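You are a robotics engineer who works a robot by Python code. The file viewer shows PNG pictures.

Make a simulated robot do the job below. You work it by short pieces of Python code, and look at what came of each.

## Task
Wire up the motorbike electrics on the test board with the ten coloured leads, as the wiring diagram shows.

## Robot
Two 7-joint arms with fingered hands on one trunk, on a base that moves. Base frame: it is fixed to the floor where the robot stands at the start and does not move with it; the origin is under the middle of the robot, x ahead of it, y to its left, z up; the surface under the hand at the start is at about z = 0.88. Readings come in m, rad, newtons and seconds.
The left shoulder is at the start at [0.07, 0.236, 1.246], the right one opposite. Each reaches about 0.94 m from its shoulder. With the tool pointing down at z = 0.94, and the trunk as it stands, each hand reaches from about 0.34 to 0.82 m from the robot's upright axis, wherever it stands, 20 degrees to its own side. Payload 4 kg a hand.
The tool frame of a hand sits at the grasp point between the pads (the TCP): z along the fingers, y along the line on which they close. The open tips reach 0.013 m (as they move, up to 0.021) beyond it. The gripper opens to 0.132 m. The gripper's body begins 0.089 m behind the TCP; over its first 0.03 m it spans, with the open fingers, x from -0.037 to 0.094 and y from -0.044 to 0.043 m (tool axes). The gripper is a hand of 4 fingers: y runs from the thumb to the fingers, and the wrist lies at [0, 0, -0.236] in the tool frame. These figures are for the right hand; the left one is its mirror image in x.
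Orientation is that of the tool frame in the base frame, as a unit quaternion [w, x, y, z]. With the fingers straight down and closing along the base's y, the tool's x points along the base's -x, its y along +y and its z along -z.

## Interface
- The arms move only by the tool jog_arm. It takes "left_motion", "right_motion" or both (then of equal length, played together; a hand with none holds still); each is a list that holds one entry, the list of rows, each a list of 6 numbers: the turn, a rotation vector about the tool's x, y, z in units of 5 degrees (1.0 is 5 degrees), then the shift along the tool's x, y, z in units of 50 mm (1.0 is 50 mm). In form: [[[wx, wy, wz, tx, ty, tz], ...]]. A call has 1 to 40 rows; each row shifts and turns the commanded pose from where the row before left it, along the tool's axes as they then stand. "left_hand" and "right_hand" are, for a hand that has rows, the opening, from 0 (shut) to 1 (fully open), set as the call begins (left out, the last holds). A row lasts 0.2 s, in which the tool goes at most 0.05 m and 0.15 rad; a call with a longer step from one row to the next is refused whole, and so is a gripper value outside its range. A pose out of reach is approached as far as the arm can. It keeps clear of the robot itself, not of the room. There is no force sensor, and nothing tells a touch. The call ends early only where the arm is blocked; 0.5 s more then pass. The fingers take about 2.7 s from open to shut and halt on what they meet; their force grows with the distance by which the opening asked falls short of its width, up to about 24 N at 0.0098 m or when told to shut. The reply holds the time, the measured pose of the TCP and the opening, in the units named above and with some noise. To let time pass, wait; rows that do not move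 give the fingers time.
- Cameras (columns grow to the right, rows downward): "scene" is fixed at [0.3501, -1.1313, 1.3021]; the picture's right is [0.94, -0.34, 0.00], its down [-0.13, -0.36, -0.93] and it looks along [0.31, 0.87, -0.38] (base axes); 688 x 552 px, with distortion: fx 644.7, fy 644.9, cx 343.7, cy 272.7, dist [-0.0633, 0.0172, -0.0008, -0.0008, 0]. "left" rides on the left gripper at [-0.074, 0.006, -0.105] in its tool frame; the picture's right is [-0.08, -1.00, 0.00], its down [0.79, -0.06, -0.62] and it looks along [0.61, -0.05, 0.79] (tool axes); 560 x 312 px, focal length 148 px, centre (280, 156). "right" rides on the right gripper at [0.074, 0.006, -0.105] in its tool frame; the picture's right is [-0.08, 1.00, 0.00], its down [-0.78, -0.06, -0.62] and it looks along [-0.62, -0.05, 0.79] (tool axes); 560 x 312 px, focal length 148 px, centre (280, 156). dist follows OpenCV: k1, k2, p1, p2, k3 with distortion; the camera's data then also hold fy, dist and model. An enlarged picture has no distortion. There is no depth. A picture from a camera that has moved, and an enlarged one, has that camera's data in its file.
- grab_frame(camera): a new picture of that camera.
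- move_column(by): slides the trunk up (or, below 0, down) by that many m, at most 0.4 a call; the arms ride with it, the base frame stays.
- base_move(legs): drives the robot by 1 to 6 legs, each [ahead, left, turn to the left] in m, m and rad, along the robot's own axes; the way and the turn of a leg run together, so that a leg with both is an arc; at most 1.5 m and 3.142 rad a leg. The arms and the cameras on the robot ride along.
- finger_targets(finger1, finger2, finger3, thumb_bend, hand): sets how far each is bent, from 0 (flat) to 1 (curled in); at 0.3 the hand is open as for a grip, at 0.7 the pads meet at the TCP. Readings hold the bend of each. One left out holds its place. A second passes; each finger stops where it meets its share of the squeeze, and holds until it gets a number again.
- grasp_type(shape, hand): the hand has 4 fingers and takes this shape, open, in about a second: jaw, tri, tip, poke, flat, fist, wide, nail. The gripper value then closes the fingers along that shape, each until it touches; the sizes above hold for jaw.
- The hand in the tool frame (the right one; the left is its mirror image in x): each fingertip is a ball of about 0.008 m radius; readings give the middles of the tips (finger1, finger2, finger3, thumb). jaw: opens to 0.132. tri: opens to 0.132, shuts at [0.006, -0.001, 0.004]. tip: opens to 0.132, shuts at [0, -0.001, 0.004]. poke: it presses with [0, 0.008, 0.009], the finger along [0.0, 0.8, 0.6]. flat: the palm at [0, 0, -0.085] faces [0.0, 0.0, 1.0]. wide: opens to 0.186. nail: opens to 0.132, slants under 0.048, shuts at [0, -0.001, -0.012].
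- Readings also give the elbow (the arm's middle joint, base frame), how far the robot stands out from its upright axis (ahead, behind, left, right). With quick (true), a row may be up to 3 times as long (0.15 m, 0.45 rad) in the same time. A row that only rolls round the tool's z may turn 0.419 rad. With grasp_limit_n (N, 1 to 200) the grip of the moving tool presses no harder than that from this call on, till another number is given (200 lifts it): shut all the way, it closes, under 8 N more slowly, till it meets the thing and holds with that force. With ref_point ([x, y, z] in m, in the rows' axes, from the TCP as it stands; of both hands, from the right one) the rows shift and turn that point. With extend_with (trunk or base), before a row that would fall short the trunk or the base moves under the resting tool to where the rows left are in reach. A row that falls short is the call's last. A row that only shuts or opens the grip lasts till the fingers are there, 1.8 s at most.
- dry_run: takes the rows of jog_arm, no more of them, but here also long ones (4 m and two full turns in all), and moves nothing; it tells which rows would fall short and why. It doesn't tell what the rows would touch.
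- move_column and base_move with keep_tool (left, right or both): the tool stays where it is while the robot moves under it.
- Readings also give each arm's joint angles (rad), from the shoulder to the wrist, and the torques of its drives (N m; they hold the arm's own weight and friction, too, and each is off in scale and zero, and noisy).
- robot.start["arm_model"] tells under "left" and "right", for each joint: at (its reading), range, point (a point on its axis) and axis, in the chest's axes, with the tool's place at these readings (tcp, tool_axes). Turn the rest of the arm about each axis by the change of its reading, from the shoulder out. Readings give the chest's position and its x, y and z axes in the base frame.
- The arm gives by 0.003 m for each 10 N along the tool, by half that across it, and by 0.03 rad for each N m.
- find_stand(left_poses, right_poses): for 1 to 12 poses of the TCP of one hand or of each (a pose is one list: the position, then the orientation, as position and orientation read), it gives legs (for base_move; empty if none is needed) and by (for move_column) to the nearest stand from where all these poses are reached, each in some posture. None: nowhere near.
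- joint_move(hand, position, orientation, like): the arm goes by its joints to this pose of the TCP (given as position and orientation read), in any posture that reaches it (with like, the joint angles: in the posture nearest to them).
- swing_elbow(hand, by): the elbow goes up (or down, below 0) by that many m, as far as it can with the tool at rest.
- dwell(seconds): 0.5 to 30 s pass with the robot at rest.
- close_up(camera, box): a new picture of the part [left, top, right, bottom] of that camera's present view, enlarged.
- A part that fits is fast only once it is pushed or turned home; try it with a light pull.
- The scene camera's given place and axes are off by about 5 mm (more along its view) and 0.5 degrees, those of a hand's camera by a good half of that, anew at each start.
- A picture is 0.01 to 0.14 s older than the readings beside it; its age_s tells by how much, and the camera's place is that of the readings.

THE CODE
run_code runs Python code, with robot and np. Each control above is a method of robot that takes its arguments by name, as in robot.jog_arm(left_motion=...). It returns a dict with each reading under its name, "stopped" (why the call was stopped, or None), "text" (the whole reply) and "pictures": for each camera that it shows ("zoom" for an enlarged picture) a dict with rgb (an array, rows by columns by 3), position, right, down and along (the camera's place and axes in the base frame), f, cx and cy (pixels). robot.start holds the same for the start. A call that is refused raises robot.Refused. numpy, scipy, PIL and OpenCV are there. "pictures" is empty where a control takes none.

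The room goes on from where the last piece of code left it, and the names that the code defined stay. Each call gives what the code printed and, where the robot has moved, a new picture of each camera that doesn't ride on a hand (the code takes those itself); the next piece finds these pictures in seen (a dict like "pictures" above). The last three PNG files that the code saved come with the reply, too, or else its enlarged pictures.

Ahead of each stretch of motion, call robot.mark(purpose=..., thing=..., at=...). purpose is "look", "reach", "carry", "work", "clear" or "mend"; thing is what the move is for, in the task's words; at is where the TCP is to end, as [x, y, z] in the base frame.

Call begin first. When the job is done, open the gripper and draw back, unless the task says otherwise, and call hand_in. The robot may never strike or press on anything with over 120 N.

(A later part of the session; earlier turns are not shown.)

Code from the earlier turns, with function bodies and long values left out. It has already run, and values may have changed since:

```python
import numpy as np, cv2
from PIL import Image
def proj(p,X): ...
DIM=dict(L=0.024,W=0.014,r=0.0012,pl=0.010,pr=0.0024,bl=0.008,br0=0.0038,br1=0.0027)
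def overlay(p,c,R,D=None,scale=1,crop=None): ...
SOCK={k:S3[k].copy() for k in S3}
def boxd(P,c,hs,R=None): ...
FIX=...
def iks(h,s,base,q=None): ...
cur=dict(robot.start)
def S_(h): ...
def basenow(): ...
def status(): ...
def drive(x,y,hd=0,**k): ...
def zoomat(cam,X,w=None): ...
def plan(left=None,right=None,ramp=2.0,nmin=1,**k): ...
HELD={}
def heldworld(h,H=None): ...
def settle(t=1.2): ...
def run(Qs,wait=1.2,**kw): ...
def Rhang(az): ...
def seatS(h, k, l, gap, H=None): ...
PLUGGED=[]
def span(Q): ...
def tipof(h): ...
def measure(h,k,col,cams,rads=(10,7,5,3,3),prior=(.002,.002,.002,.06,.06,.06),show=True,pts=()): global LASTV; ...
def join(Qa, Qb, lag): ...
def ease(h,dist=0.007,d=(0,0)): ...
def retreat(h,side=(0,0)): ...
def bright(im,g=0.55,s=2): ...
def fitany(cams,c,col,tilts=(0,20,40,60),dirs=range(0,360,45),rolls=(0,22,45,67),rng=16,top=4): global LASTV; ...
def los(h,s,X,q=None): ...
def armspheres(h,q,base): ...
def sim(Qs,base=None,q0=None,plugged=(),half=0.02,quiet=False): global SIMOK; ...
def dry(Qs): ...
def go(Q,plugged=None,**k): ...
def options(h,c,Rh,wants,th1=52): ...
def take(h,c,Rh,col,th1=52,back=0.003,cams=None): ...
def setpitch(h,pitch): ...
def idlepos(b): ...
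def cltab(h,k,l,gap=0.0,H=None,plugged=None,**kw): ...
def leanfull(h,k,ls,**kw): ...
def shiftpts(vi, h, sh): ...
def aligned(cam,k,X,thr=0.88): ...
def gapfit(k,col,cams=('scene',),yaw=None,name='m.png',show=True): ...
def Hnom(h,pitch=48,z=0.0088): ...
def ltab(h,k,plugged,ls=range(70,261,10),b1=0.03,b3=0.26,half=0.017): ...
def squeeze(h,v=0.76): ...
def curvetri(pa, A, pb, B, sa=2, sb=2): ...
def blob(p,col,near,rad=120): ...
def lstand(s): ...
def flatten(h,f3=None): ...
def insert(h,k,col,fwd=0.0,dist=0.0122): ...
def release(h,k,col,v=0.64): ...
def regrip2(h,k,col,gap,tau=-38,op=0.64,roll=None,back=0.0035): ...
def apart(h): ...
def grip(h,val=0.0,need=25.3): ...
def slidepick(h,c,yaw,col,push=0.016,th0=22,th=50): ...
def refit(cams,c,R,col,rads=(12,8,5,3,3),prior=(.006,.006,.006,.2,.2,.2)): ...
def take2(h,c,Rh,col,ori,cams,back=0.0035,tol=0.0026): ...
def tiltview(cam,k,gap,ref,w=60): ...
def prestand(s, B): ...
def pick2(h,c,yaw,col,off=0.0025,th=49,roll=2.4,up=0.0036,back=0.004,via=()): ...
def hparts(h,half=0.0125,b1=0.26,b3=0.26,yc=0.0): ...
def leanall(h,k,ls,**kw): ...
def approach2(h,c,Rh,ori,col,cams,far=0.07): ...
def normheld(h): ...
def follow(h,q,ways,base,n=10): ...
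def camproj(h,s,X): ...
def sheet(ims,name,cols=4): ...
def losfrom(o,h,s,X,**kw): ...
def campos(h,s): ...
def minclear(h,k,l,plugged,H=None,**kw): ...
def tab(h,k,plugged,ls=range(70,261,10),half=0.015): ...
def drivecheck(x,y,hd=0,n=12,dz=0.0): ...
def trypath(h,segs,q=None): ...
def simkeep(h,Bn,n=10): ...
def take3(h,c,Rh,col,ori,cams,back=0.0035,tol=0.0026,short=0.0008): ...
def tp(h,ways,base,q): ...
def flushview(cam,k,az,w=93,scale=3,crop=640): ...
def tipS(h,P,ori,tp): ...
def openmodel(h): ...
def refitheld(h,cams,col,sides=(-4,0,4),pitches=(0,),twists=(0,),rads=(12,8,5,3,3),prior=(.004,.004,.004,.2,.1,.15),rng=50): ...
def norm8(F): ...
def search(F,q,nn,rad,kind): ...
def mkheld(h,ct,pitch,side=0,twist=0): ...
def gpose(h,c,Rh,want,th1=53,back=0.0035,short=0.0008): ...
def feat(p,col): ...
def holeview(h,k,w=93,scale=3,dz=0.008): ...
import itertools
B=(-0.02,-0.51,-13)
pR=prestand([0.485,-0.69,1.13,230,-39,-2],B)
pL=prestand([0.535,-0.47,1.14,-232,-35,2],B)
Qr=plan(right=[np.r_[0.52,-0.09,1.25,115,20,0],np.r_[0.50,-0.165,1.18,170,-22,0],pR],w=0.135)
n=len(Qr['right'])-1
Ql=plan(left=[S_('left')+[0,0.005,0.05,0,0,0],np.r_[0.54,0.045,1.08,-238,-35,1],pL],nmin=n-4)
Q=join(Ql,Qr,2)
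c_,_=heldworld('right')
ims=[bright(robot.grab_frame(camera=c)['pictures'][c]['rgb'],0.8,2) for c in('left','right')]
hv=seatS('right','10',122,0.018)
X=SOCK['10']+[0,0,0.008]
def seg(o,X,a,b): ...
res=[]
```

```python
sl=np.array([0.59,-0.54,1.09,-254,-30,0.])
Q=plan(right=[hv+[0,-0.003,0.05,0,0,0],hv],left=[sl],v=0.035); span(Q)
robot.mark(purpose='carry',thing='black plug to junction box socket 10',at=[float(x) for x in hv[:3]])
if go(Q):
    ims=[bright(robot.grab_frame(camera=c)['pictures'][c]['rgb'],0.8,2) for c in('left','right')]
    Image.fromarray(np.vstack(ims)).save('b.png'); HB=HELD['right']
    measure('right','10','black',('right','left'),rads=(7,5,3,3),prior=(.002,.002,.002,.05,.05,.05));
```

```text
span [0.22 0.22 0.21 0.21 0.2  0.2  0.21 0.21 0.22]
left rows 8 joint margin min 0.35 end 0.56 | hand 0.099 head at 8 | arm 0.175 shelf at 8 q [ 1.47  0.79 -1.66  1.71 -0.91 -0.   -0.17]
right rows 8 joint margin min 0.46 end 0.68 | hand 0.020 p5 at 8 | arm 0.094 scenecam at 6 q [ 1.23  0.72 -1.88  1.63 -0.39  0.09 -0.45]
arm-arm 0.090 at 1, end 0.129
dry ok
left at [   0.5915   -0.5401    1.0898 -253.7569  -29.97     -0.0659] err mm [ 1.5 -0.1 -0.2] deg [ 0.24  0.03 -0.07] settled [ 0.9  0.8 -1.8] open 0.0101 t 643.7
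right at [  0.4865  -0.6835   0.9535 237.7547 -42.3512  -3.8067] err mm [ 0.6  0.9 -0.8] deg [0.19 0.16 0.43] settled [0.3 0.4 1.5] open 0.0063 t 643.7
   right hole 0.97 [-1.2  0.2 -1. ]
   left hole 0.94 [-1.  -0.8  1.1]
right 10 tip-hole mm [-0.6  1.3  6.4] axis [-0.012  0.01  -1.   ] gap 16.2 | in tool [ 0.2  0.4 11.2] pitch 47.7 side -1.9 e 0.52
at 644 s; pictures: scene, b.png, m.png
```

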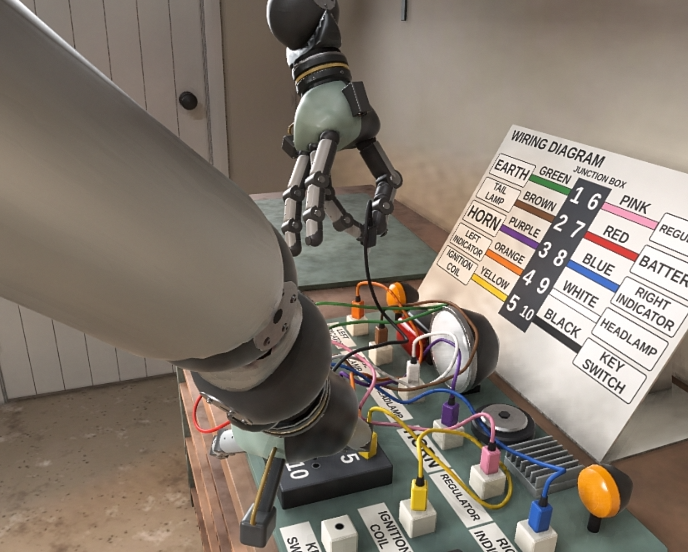

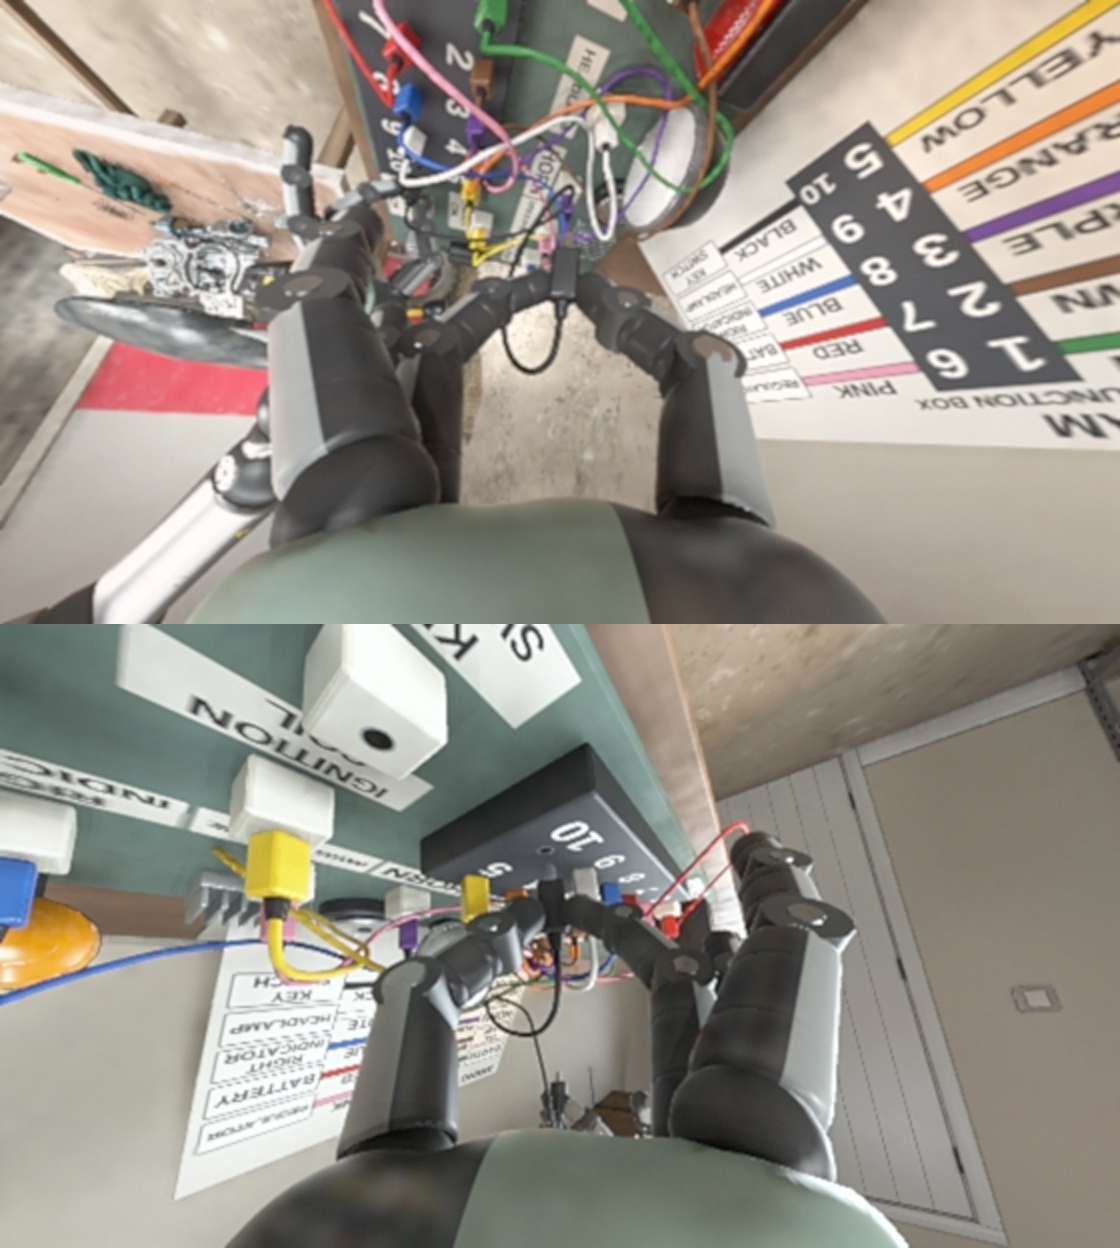

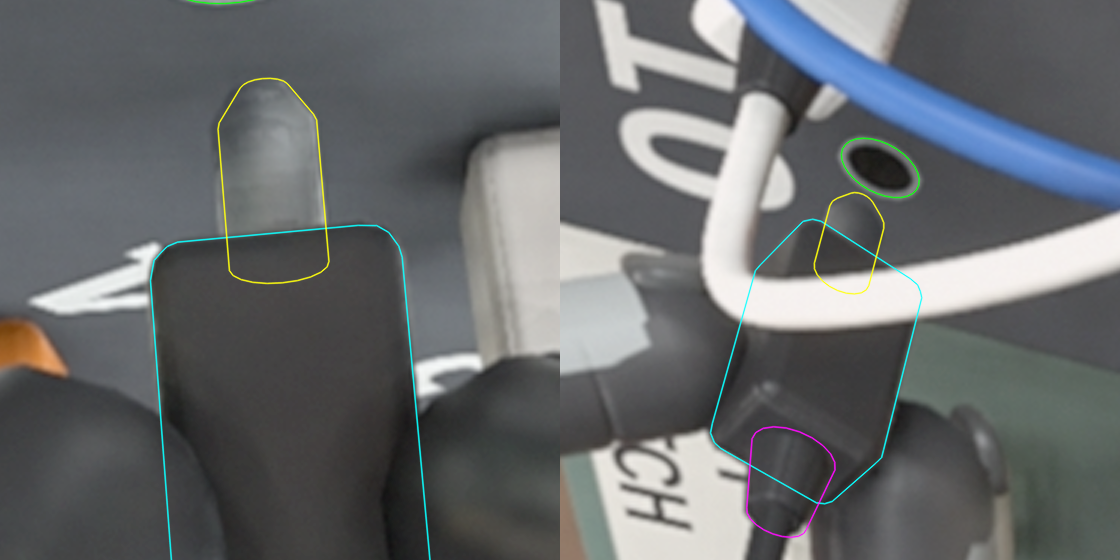

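```python
normheld('right'); insert('right','10','black',fwd=0.0002,dist=0.013)
```

```text
right at [  0.4854  -0.6849   0.9439 238.2309 -42.3071  -3.1937] err mm [-1.2 -0.5  0.3] deg [-0.33 -0.08 -0.59] settled [-0.4 -0.1 -0.4] open 0.0063 t 644.6
force [ 0.5  0.8 -3.6]
tip-hole [-1.4 -0.3 -3.2]
right at [  0.4875  -0.6841   0.9338 238.264  -42.6419  -3.1153] err mm [1.9 0.6 2.8] deg [ 0.03 -0.33  0.08] settled [-0.   0.7 -0.8] open 0.0075 t 646.0
force [  3.2   1.4 -11. ] dz -10.2
at 646 s; pictures: scene, t.png
```

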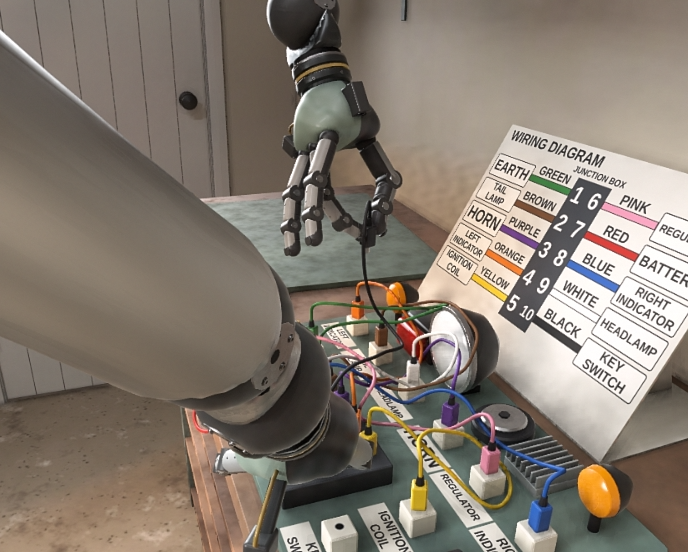

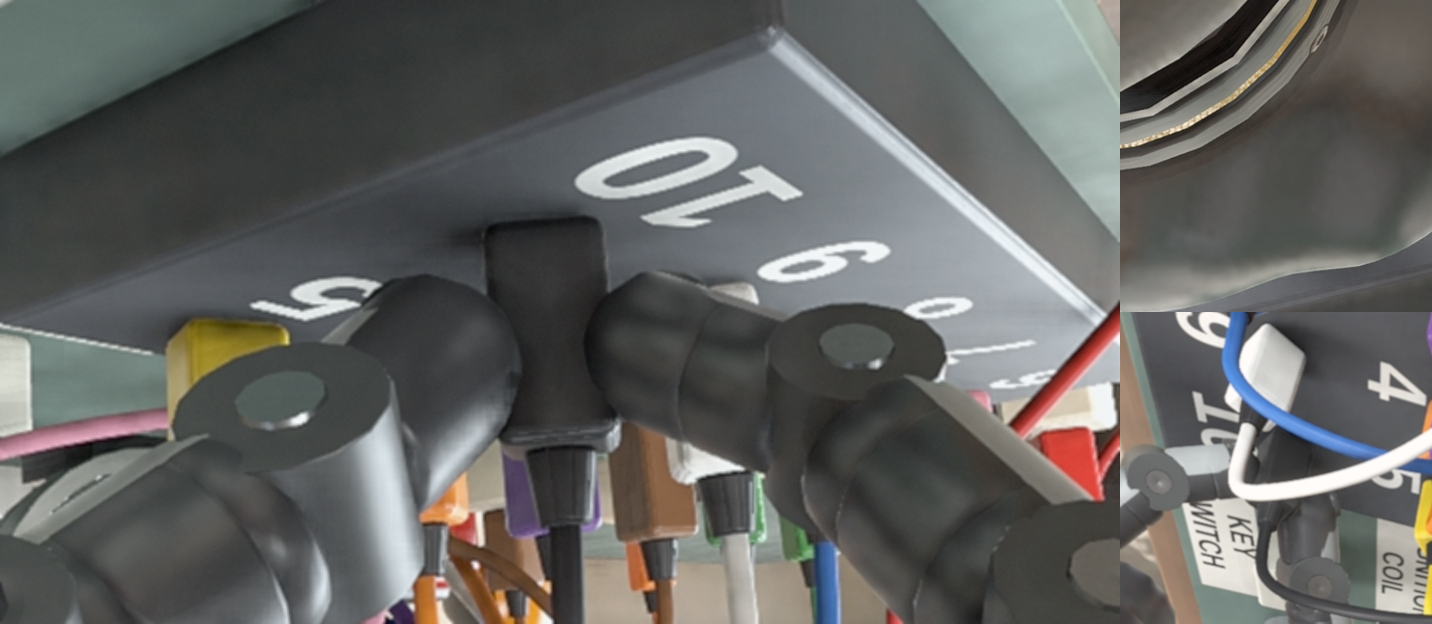

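```python
VL=LASTV[1]
def samecam(V,cam,X):
    p=zoomat(cam,X); Hm=None
    # map the new zoom into the old, aligned one: same camera place, so a homography does it
    g=lambda im: cv2.cvtColor(im,cv2.COLOR_RGB2GRAY).astype(np.float32)
    pts=np.array([X+[a,b,0] for a in(-.02,.02) for b in(-.02,.02)]); H0=cv2.getPerspectiveTransform(proj(V,pts).astype(np.float32),proj(p,pts).astype(np.float32)).astype(np.float32)
    w=cv2.warpPerspective(p['rgb'],H0,V['rgb'].shape[1::-1],flags=cv2.INTER_LINEAR|cv2.WARP_INVERSE_MAP)
    A,Bm=g(V['rgb']),g(w); T=A[30:120,20:-20]; r=cv2.matchTemplate(Bm,T,cv2.TM_CCOEFF_NORMED); i,j=np.unravel_index(r.argmax(),r.shape); print('match',round(float(r.max()),2),j-20,i-30)
    w=cv2.warpAffine(w,np.float32([[1,0,j-20],[0,1,i-30]]),V['rgb'].shape[1::-1],flags=cv2.INTER_LINEAR|cv2.WARP_INVERSE_MAP); q=dict(V); q['rgb']=w; return q
def flushov(V,k,az):
    q=dict(V); q['rgb']=(255*(V['rgb']/255.)**0.55).astype(np.uint8); return overlay(q,SOCK[k]+[0,0,DIM['L']/2],Rhang(az),scale=4,crop=700)
v1=samecam(VL,'left',SOCK['10']+[0,0,0.02]); o1=flushov(v1,'10',238); Image.fromarray(o1).save('m.png'); print((tipof('right')-SOCK['10'])*1000)
```

```text
match 0.94 7 -2
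[  0.748    0.5956 -13.3452]
at 646 s; pictures: m.png
```

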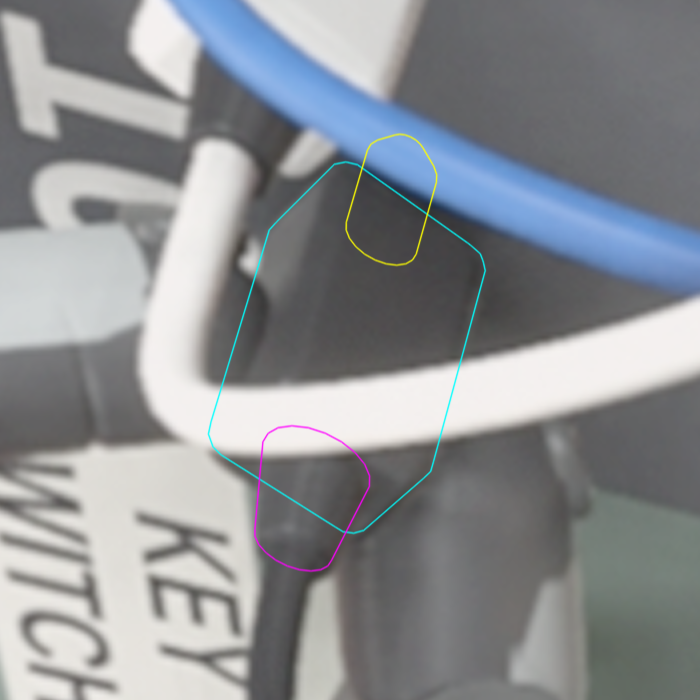

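```python
a=bright(zoomat('right',SOCK['10']+[0,0,0.008],93)['rgb'],0.6,1.5) if False else bright(zoomat('right',SOCK['10']+[0,0,0.008],93)['rgb'],0.6,2)
ease('right',0.0092)
b=bright(zoomat('right',SOCK['10']+[0,0,0.008],93)['rgb'],0.6,2); Image.fromarray(np.vstack([a,b])).save('t.png')
v2=samecam(VL,'left',SOCK['10']+[0,0,0.02]); Image.fromarray(np.hstack([o1,flushov(v2,'10',238)])).save('m.png')
```

```text
right at [  0.4869  -0.6852   0.9362 238.4417 -41.9954  -2.9424] err mm [-0.5 -1.  -6.8] deg [0.18 0.65 0.17] settled [-0.3 -0.8 -1.4] open 0.0064 t 646.8
force [-1.5 -3.2 11.1] dz 2.4
match 0.92 5 -2
at 647 s; pictures: scene, t.png, m.png
```

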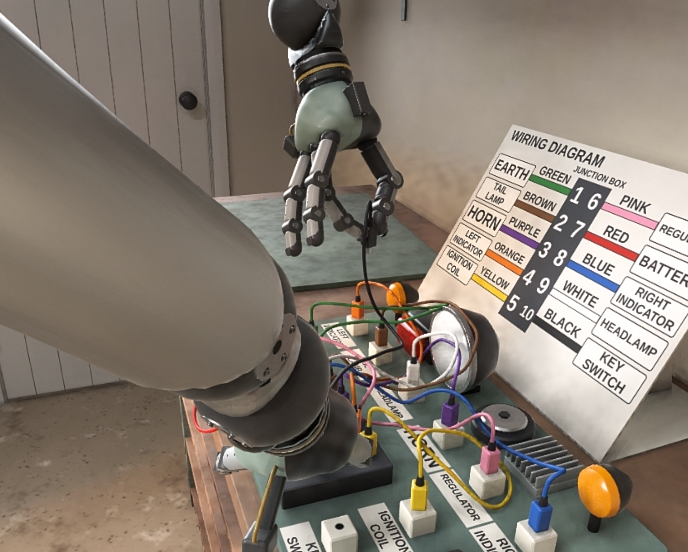

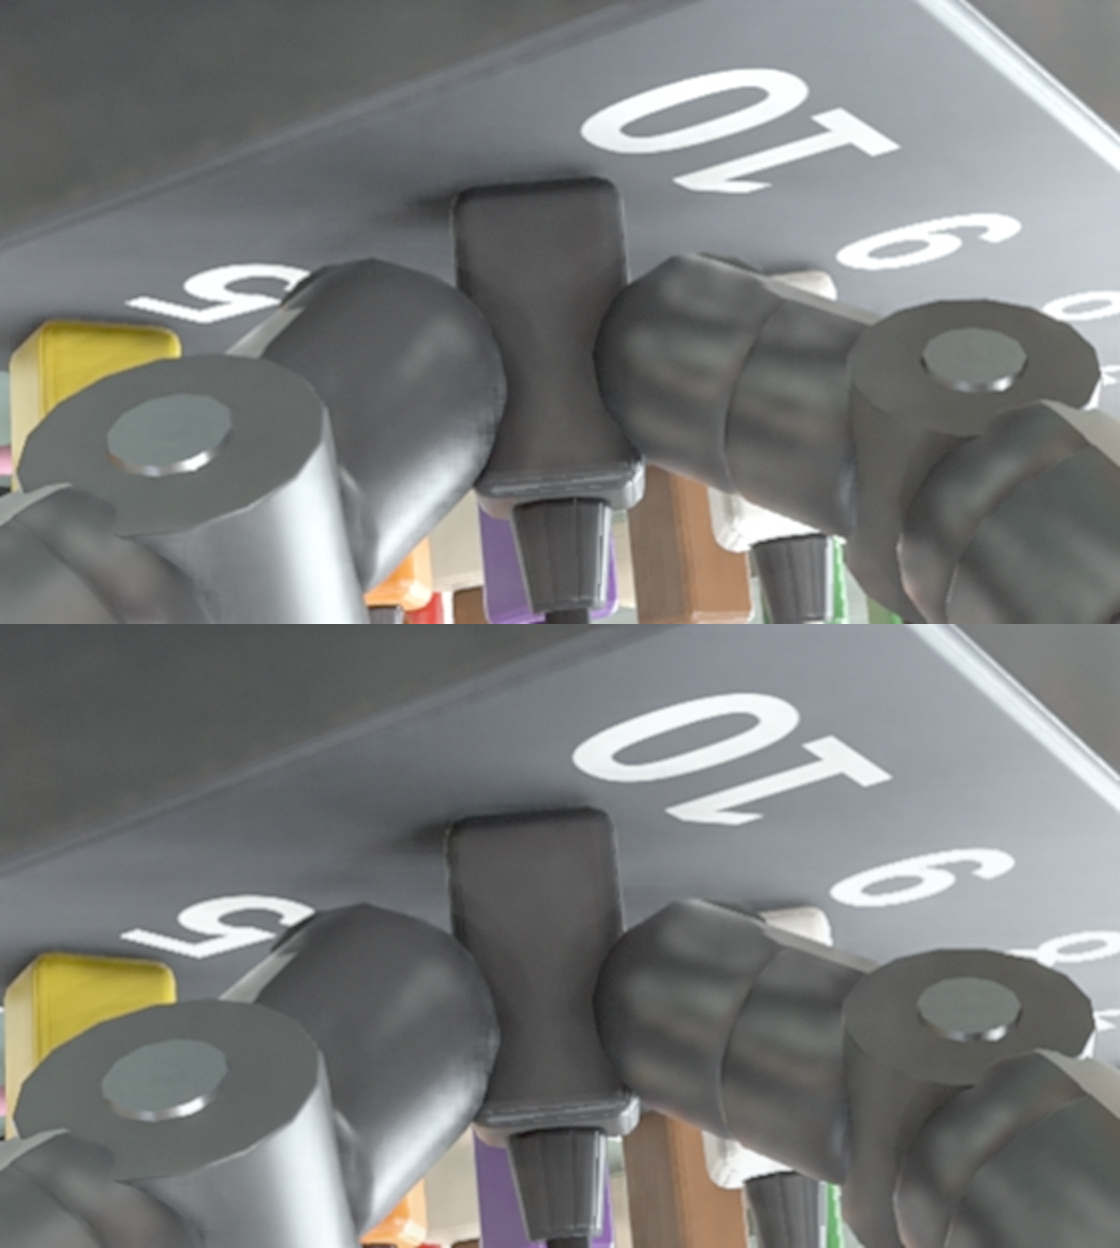

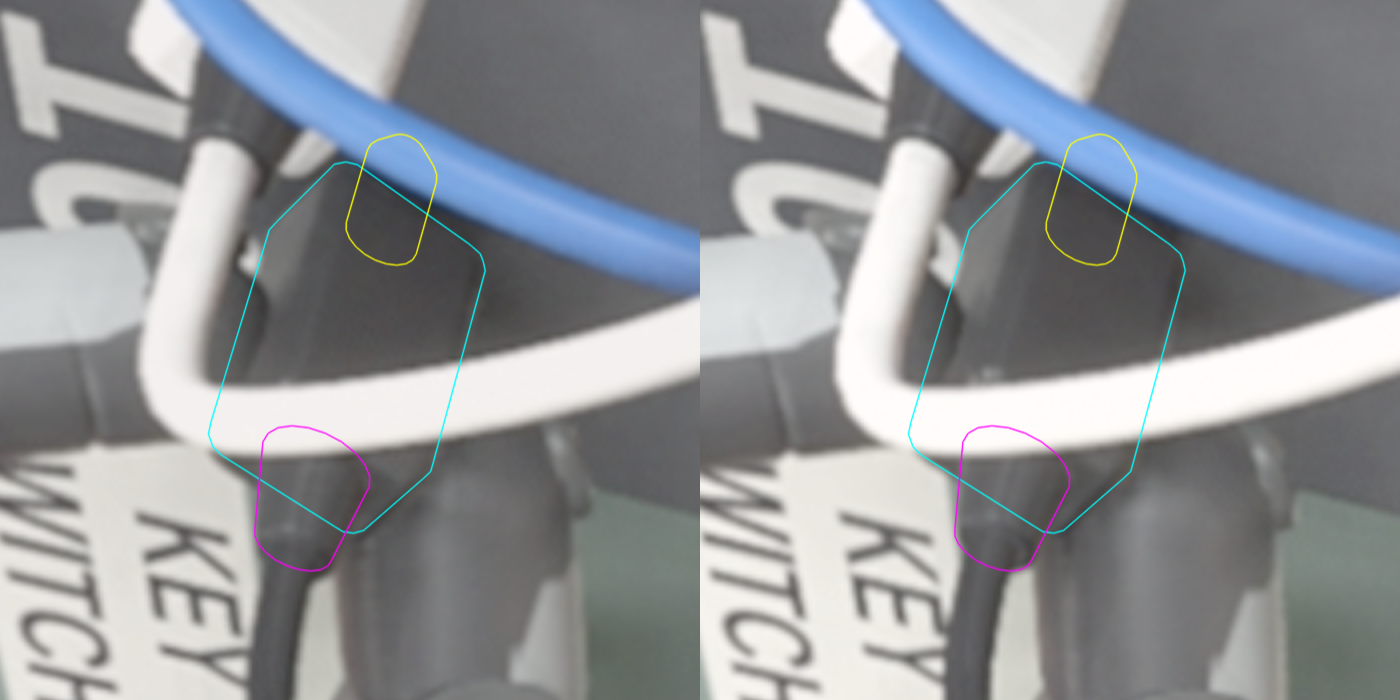

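```python
hk=seatS('left','KEY',120,0.018); X=SOCK['KEY']+[0,0,0.01]; print(hk,los('left',hk,X),los('left',hk,SOCK['KEY']),[ (l,los('left',seatS('left','KEY',l,0.018),X),los('left',seatS('left','KEY',l,0.0),SOCK['KEY'])) for l in(105,110,115,125)])
rt=retreat('right'); res=[]
for x,y,z,psi,tau in itertools.product((0.27,0.31,0.35),(-0.84,-0.90,-0.95),(1.04,1.10),(205,225),(-15,-30)):
    s=np.array([x,y,z,psi,tau,0.]); m,q=iks('right',s,basenow(),np.array(cur['right_joint angles']))
    if m<0.2: continue
    A=armspheres('right',q,basenow()); dc=float((boxd(A[:,:3],*FIX['scenecam'])-A[:,3]).min()); uv=camproj('right',s,X); o=campos('right',s)
    res.append((los('right',s,X,q),s.tolist(),round(m,2),round(dc,2),uv.tolist(),losfrom(o,'left',hk,X),losfrom(o+(X-o)/np.linalg.norm(X-o)*0.03,'right',s,X)))
for r_ in sorted(res,key=lambda t:-t[0])[:24]: print(r_)
```

```text
[   0.4832   -0.756     0.957  -240.6404  -36.6206    2.6795] 0.007 0.011 [(105, 0.012, 0.01), (110, 0.01, 0.008), (115, 0.009, 0.007), (125, 0.005, 0.004)]
(0.134, [0.27, -0.95, 1.04, 205.0, -30.0, 0.0], np.float64(0.23), 0.16, [315.0, 151.0, 435.0], 0.004, -0.008)
(0.125, [0.27, -0.95, 1.04, 225.0, -30.0, 0.0], np.float64(0.36), 0.13, [280.0, 155.0, 439.0], 0.001, 0.007)
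(0.123, [0.27, -0.9, 1.04, 225.0, -30.0, 0.0], np.float64(0.24), 0.15, [267.0, 151.0, 410.0], 0.002, -0.004)
(0.115, [0.27, -0.9, 1.04, 225.0, -15.0, 0.0], np.float64(0.22), 0.14, [268.0, 177.0, 407.0], -0.001, 0.014)
(0.111, [0.27, -0.95, 1.04, 205.0, -15.0, 0.0], np.float64(0.25), 0.12, [317.0, 179.0, 431.0], -0.001, 0.002)
(0.106, [0.27, -0.95, 1.04, 225.0, -15.0, 0.0], np.float64(0.32), 0.11, [282.0, 182.0, 435.0], -0.006, 0.015)
(0.103, [0.27, -0.95, 1.1, 225.0, -30.0, 0.0], np.float64(0.28), 0.12, [280.0, 137.0, 465.0], -0.006, 0.006)
(0.101, [0.31, -0.9, 1.04, 205.0, -30.0, 0.0], np.float64(0.2), 0.15, [307.0, 143.0, 379.0], 0.004, -0.004)
(0.096, [0.31, -0.95, 1.04, 205.0, -30.0, 0.0], np.float64(0.3), 0.13, [323.0, 145.0, 406.0], -0.001, -0.003)
(0.095, [0.27, -0.95, 1.1, 225.0, -15.0, 0.0], np.float64(0.23), 0.12, [281.0, 165.0, 465.0], -0.004, 0.013)
(0.092, [0.31, -0.84, 1.04, 225.0, -30.0, 0.0], np.float64(0.21), 0.15, [256.0, 139.0, 350.0], 0.004, -0.0)
(0.091, [0.31, -0.9, 1.04, 205.0, -15.0, 0.0], np.float64(0.26), 0.13, [309.0, 168.0, 377.0], -0.001, 0.003)
(0.087, [0.31, -0.84, 1.04, 225.0, -15.0, 0.0], np.float64(0.23), 0.15, [258.0, 163.0, 350.0], -0.0, -0.0)
(0.086, [0.31, -0.95, 1.04, 225.0, -30.0, 0.0], np.float64(0.43), 0.09, [290.0, 150.0, 413.0], 0.001, -0.002)
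(0.085, [0.31, -0.9, 1.04, 225.0, -30.0, 0.0], np.float64(0.32), 0.12, [276.0, 146.0, 382.0], -0.004, 0.002)
(0.081, [0.31, -0.95, 1.1, 205.0, -30.0, 0.0], np.float64(0.22), 0.13, [320.0, 126.0, 434.0], -0.008, 0.011)
(0.077, [0.31, -0.9, 1.04, 225.0, -15.0, 0.0], np.float64(0.32), 0.12, [277.0, 171.0, 379.0], -0.007, 0.016)
(0.074, [0.31, -0.95, 1.04, 205.0, -15.0, 0.0], np.float64(0.35), 0.1, [326.0, 172.0, 403.0], -0.006, -0.006)
(0.072, [0.31, -0.9, 1.1, 225.0, -30.0, 0.0], np.float64(0.24), 0.12, [275.0, 126.0, 411.0], -0.005, 0.012)
(0.071, [0.31, -0.95, 1.1, 205.0, -15.0, 0.0], np.float64(0.28), 0.12, [321.0, 153.0, 435.0], -0.004, -0.009)
(0.068, [0.31, -0.95, 1.04, 225.0, -15.0, 0.0], np.float64(0.42), 0.08, [292.0, 177.0, 409.0], -0.002, 0.016)
(0.067, [0.31, -0.9, 1.1, 225.0, -15.0, 0.0], np.float64(0.25), 0.14, [277.0, 153.0, 414.0], -0.003, 0.004)
(0.067, [0.35, -0.84, 1.1, 205.0, -15.0, 0.0], np.float64(0.22), 0.16, [292.0, 134.0, 362.0], -0.008, 0.001)
(0.065, [0.31, -0.95, 1.1, 225.0, -30.0, 0.0], np.float64(0.36), 0.09, [288.0, 132.0, 441.0], -0.0, 0.004)
at 647 s; pictures: none, as the robot has not moved
```

```python
rest=np.array([0.30,-0.89,1.06,222,-30,0.]); hk=seatS('left','KEY',115,0.021)
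def mk():
    Qa=plan(right=retreat('right')+[rest]); Qb=plan(left=[np.r_[0.53,-0.70,1.09,-248,-34,1],hk+[0.004,0,0.055,0,0,0],hk],v=0.032); return join(Qa,Qb,4)
Q=mk(); sim(Q,plugged=PLUGGED+['10'],half=0.0125)
if dry(Q) and SIMOK:
    release('right','10','black'); Q=mk()
    robot.mark(purpose='carry',thing='black plug to the key switch socket',at=[float(x) for x in hk[:3]])
    run(Q)
    ims=[bright(robot.grab_frame(camera=c)['pictures'][c]['rgb'],0.8,2) for c in('left','right')]
    Image.fromarray(np.vstack(ims)).save('b.png'); HL=HELD['left']
    measure('left','KEY','black',('left','scene'),rads=(10,7,5,3,3),prior=(.003,.003,.003,.06,.06,.06));
```

```text
left rows 17 joint margin min 0.57 end 0.71 | hand 0.034 pCOIL at 17 | arm 0.146 jb at 17 q [ 1.12  0.31 -1.66  1.54 -0.61 -0.45 -0.04]
right rows 17 joint margin min 0.23 end 0.23 | hand -0.004 p10 at 0 | arm 0.092 scenecam at 3 q [ 1.25  1.57 -1.64  2.29 -0.77 -0.08 -0.37]
arm-arm 0.132 at 0, end 0.149
dry ok
right [0.27, 0.64, 0.27, 0.64]
right at [  0.3019  -0.8924   1.059  222.0793 -30.0383  -0.1621] err mm [ 1.9 -2.4 -1. ] deg [ 0.08 -0.04 -0.16] settled [ 0.4 -0.1 -0.6] open 0.0844 t 652.4
left at [   0.4841   -0.7556    0.96   -245.4735  -36.4569    2.5386] err mm [ 0.9  0.3 -0. ] deg [ 0.17  0.16 -0.14] settled [ 1.8  1.5 -0.5] open 0.01 t 652.4
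   left hole 0.99 [-1.1 -0.9  0.5]
   scene hole 0.96 [-0. -0. -0.]
left KEY tip-hole mm [-0.6 -2.  12.9] axis [ 0.005  0.018 -1.   ] gap 22.7 | in tool [-3.1  0.6  8.1] pitch 52.7 side -2.7 e 0.62
at 652 s; pictures: scene, b.png, m.png
```

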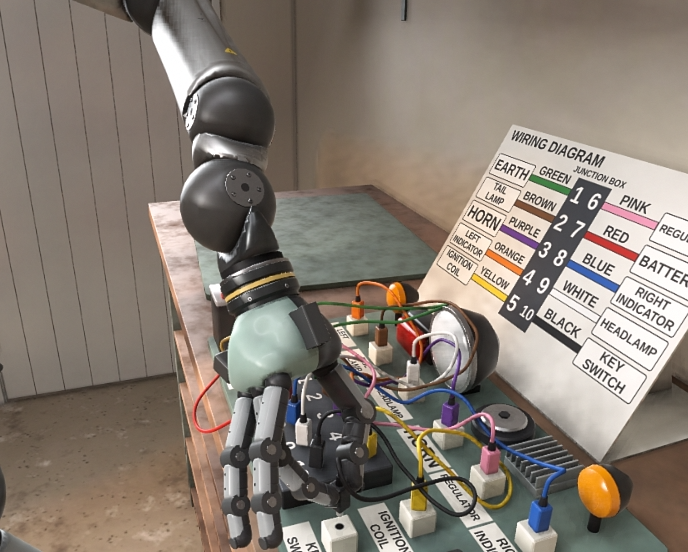

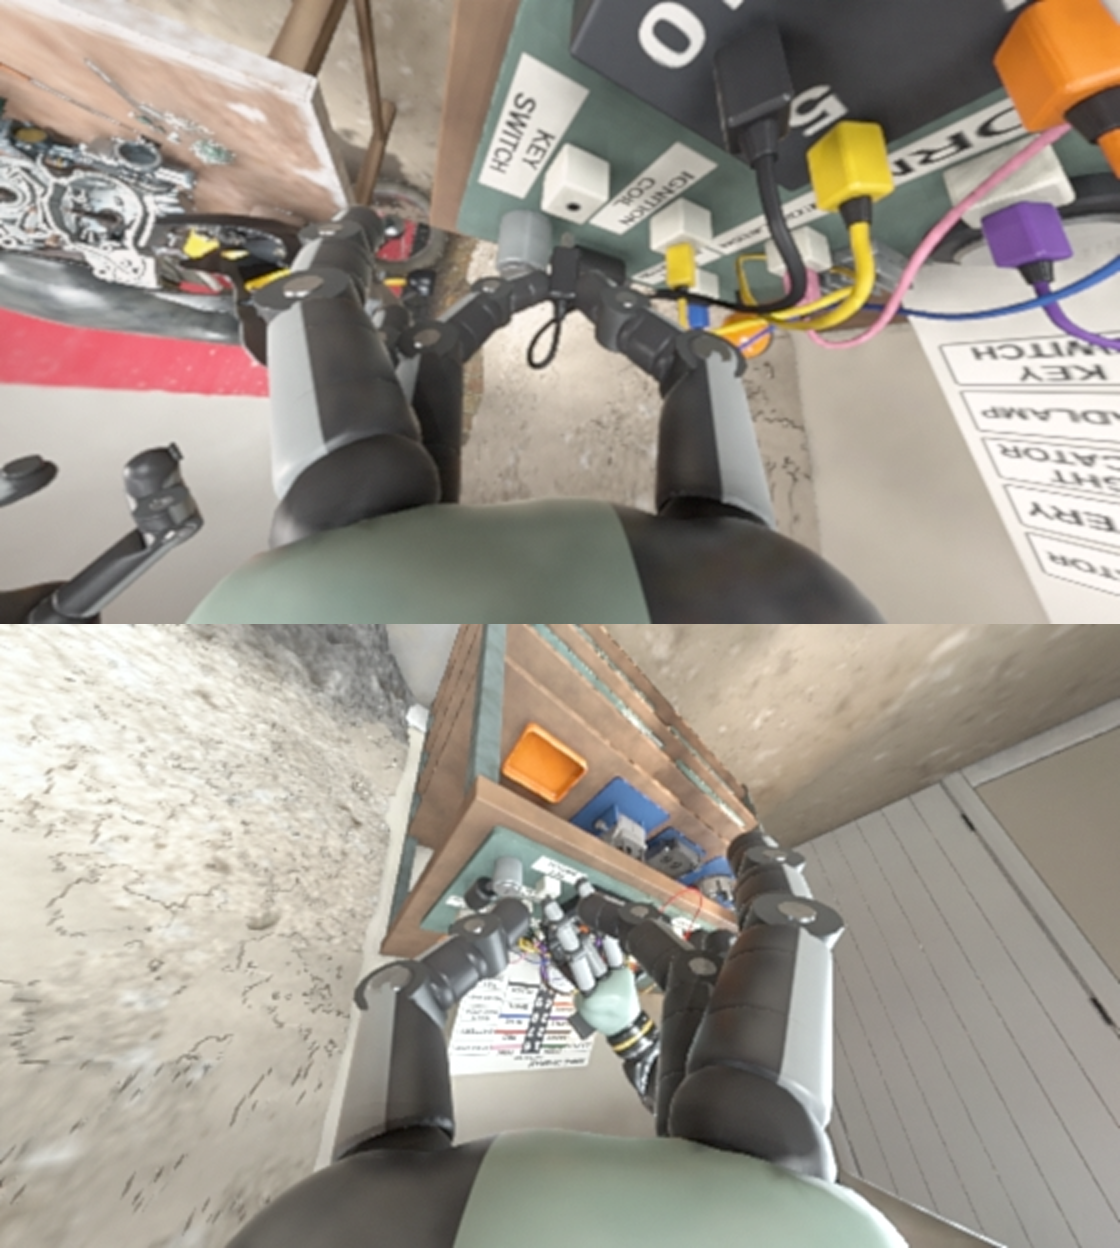

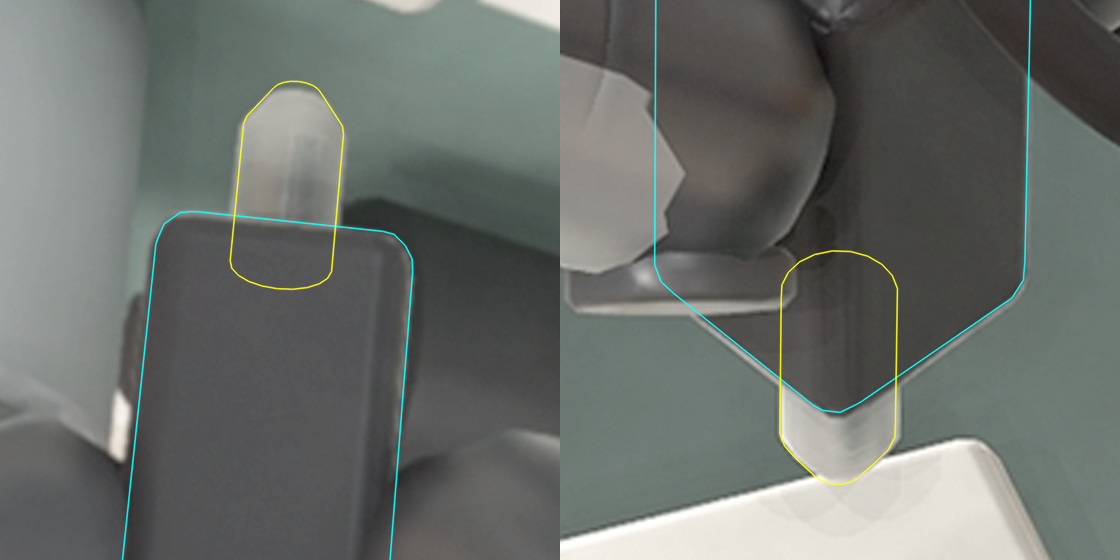

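```python
normheld('left'); leanall('left','KEY',(115,),half=0.0125); insert('left','KEY','black',fwd=-0.0005,dist=0.0132)
```

```text
l KEY 115 
left at [   0.4847   -0.7545    0.9453 -244.8312  -37.1624    3.5331] err mm [-0.1 -1.5  1.7] deg [0.11 0.13 0.12] settled [ 1.3 -1.1  0.8] open 0.0101 t 653.4
force [-0.  -0.8 -4.4]
tip-hole [-0.2 -1.5 -1.8]
left at [   0.4848   -0.7531    0.9354 -244.8659  -37.8315    3.3161] err mm [0.3 1.  3.3] deg [-0.03 -0.67 -0.22] settled [ 1.1  0.7 -0.7] open 0.0106 t 654.9
force [  1.4  -4.6 -17.8] dz -9.9
at 655 s; pictures: scene, t.png
```

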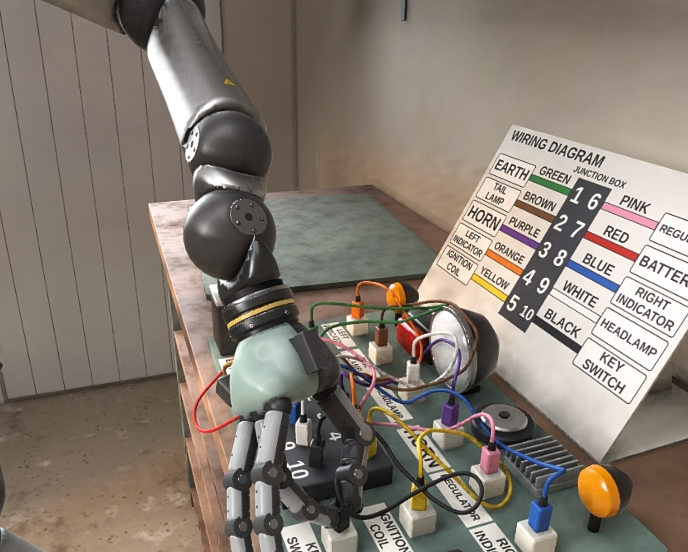

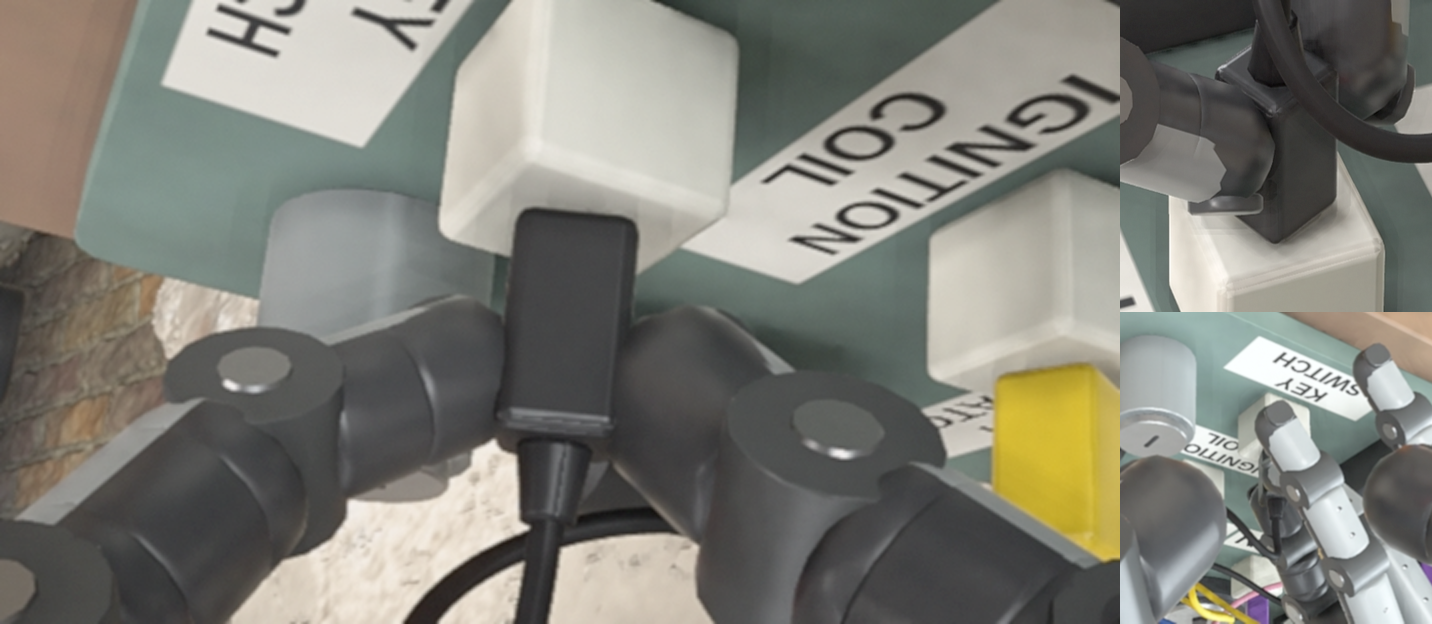

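```python
i1=gapfit('KEY','black',yaw=25,show=False); f1=flushview('scene','KEY',115,w=114,crop=560)
ease('left',0.0098)
i2=gapfit('KEY','black',yaw=25,show=False); f2=flushview('scene','KEY',115,w=114,crop=560); sheet(i1+[f1]+i2+[f2],'m.png',2)
Image.fromarray(bright(zoomat('scene',SOCK['KEY']+[0.04,0,0.03],200)['rgb'],0.6,2)).save('t.png')
```

```text
KEY black gap -0.6 xy [ 0.1 -0. ] axis [-0.003  0.022 -1.   ] e 0.55 []
left at [   0.4848   -0.7525    0.9373 -244.9491  -37.1779    3.5866] err mm [-0.   0.6 -7.9] deg [-0.08  0.65  0.27] settled [-0.5 -0.7 -0.8] open 0.0099 t 655.5
force [-0.1  2.   3.9] dz 1.9
KEY black gap -0.5 xy [-0.  0.] axis [ 0.002  0.022 -1.   ] e 0.53 []
at 655 s; pictures: scene, m.png, t.png
```

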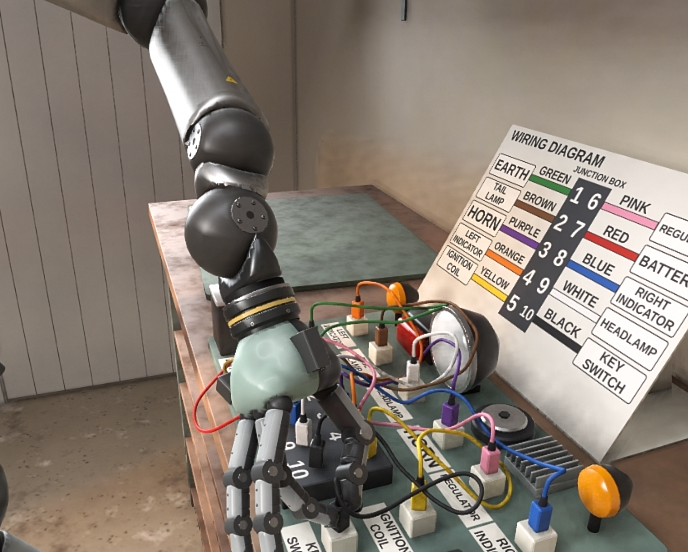

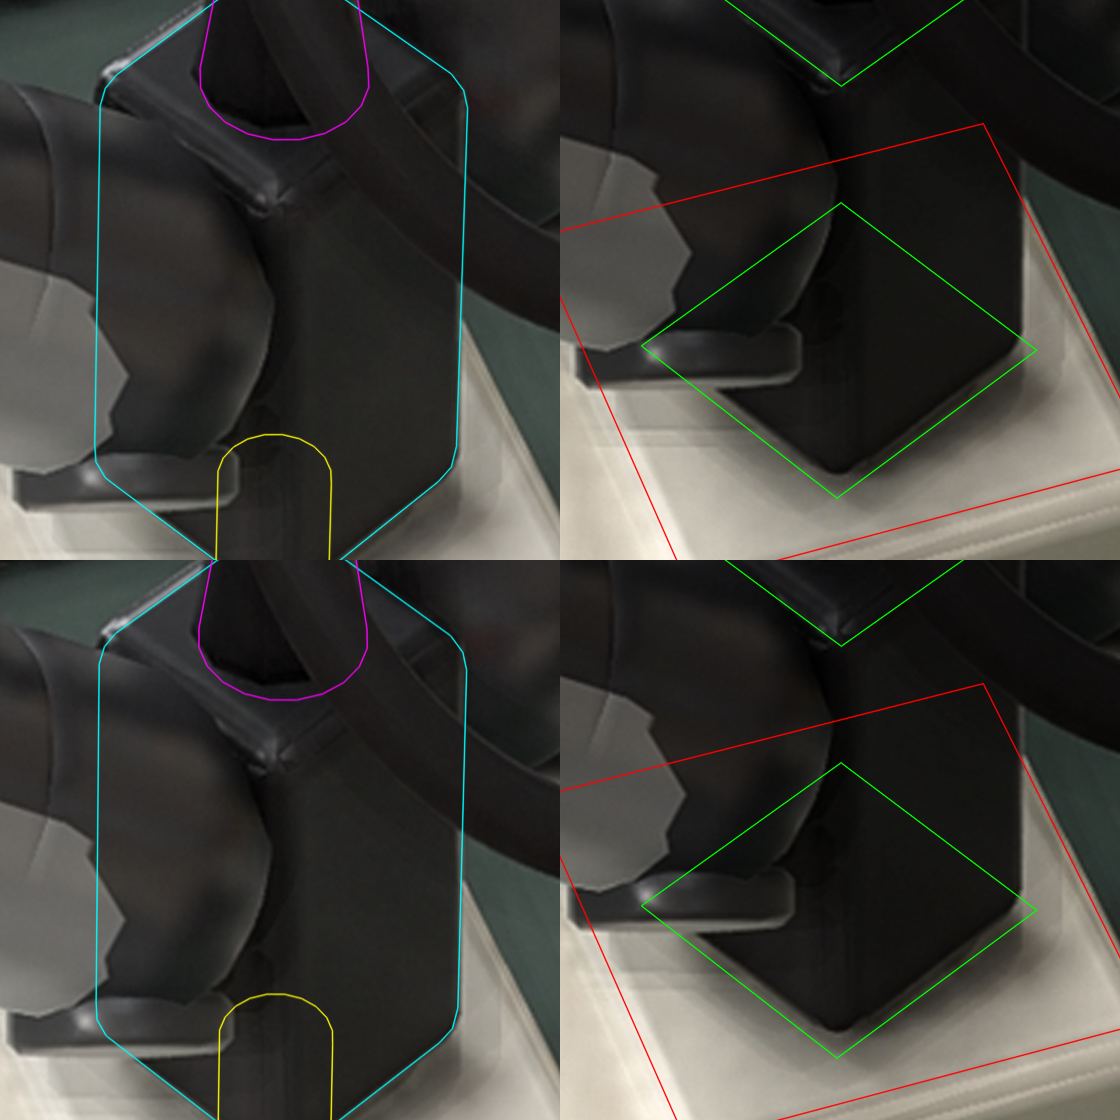

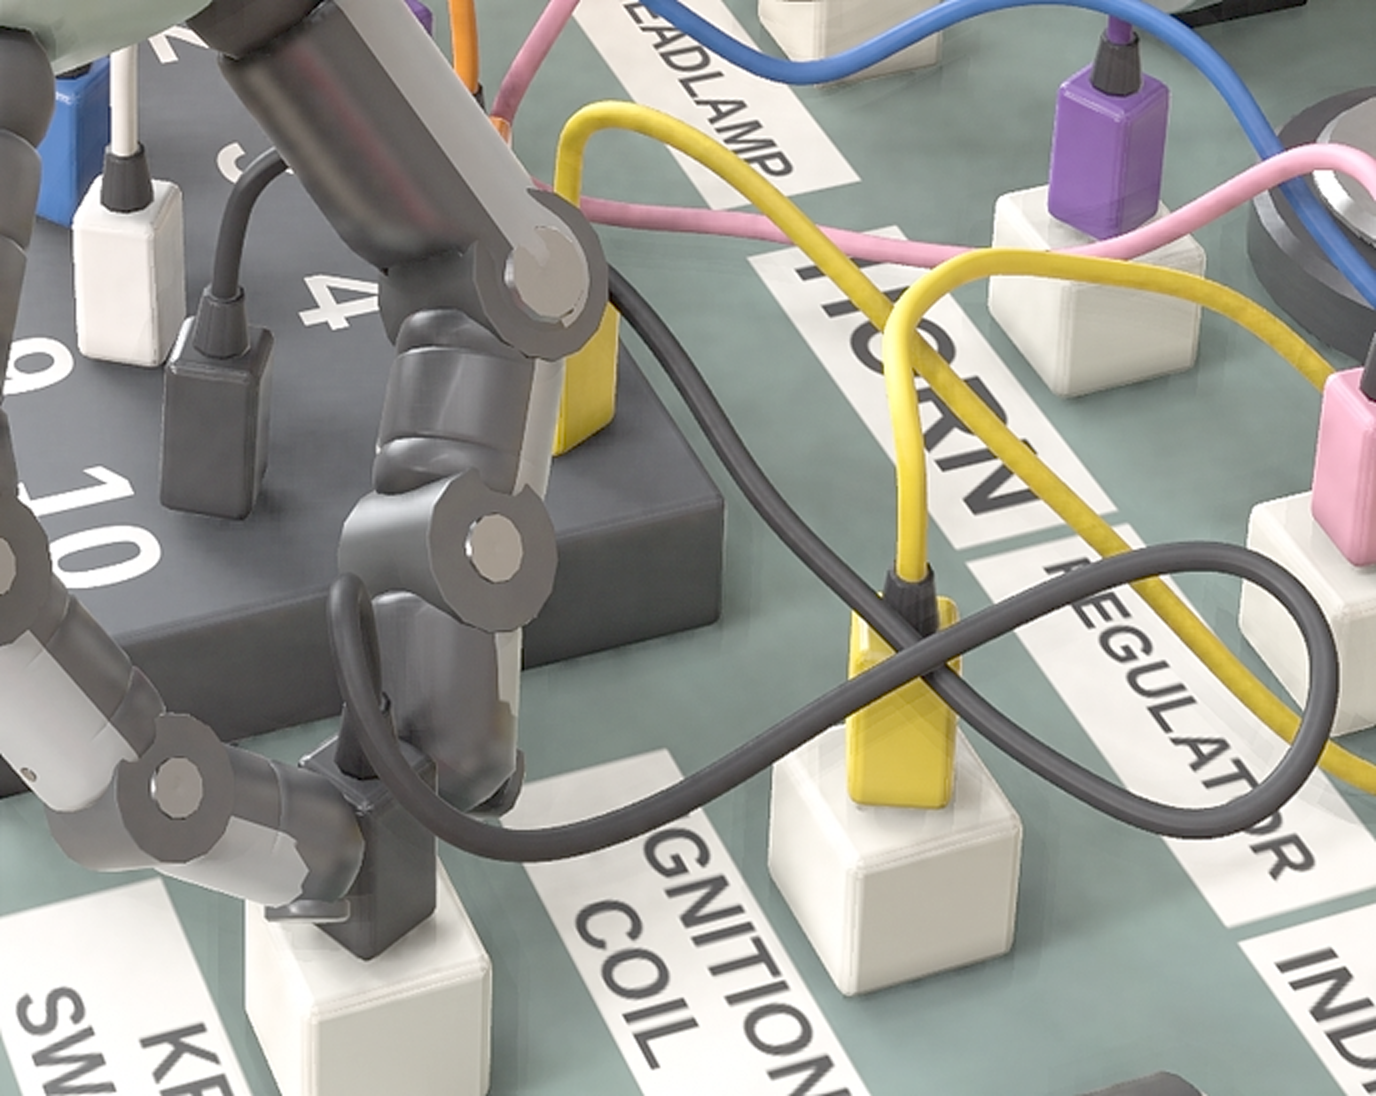

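```python
vl=np.array([0.44,-0.56,1.09,-205,-22,0.])
for k in('1','6','BAT','EARTH','LIND','TAIL','HEAD','HORN','2','3','7','8'): print(k,camproj('left',vl,SOCK[k]+[0,0,0.01]),end='; ')
Q=plan(left=retreat('left')+[vl]); sim(Q,plugged=PLUGGED+['KEY'],half=0.0125)
if dry(Q) and SIMOK:
    release('left','KEY','black'); run(plan(left=retreat('left')+[vl]))
    Image.fromarray(bright(robot.grab_frame(camera='left')['pictures']['left']['rgb'],0.8,3)).save('b.png')
    Image.fromarray(bright(robot.grab_frame(camera='scene')['pictures']['scene']['rgb'],0.8,2)).save('a.png')
```

```text
1 [314. 101. 307.]; 6 [309.  77. 277.]; BAT [362.  56. 281.]; EARTH [359.  95. 323.]; LIND [382. 119. 392.]; TAIL [342. 127. 377.]; HEAD [304. 135. 380.]; HORN [273. 141. 401.]; 2 [296. 106. 311.]; 3 [279. 111. 318.]; 7 [288.  84. 281.]; 8 [269.  90. 290.]; left rows 11 joint margin min 0.09 end 0.12 | hand -0.005 pKEY at 0 | arm 0.123 jb at 0 q [ 1.62  0.46 -1.8   2.19 -1.35 -0.46  1.51]
arm-arm 0.133 at 4, end 0.216
dry ok
left [0.27, 0.64, 0.27, 0.64]
left at [   0.4409   -0.5599    1.0902 -205.1105  -21.9161    0.0249] err mm [0.9 0.1 0.2] deg [-0.11  0.08  0.02] settled [ 0.6  1.6 -0.5] open 0.0849 t 659.4
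at 659 s; pictures: scene, b.png, a.png
```

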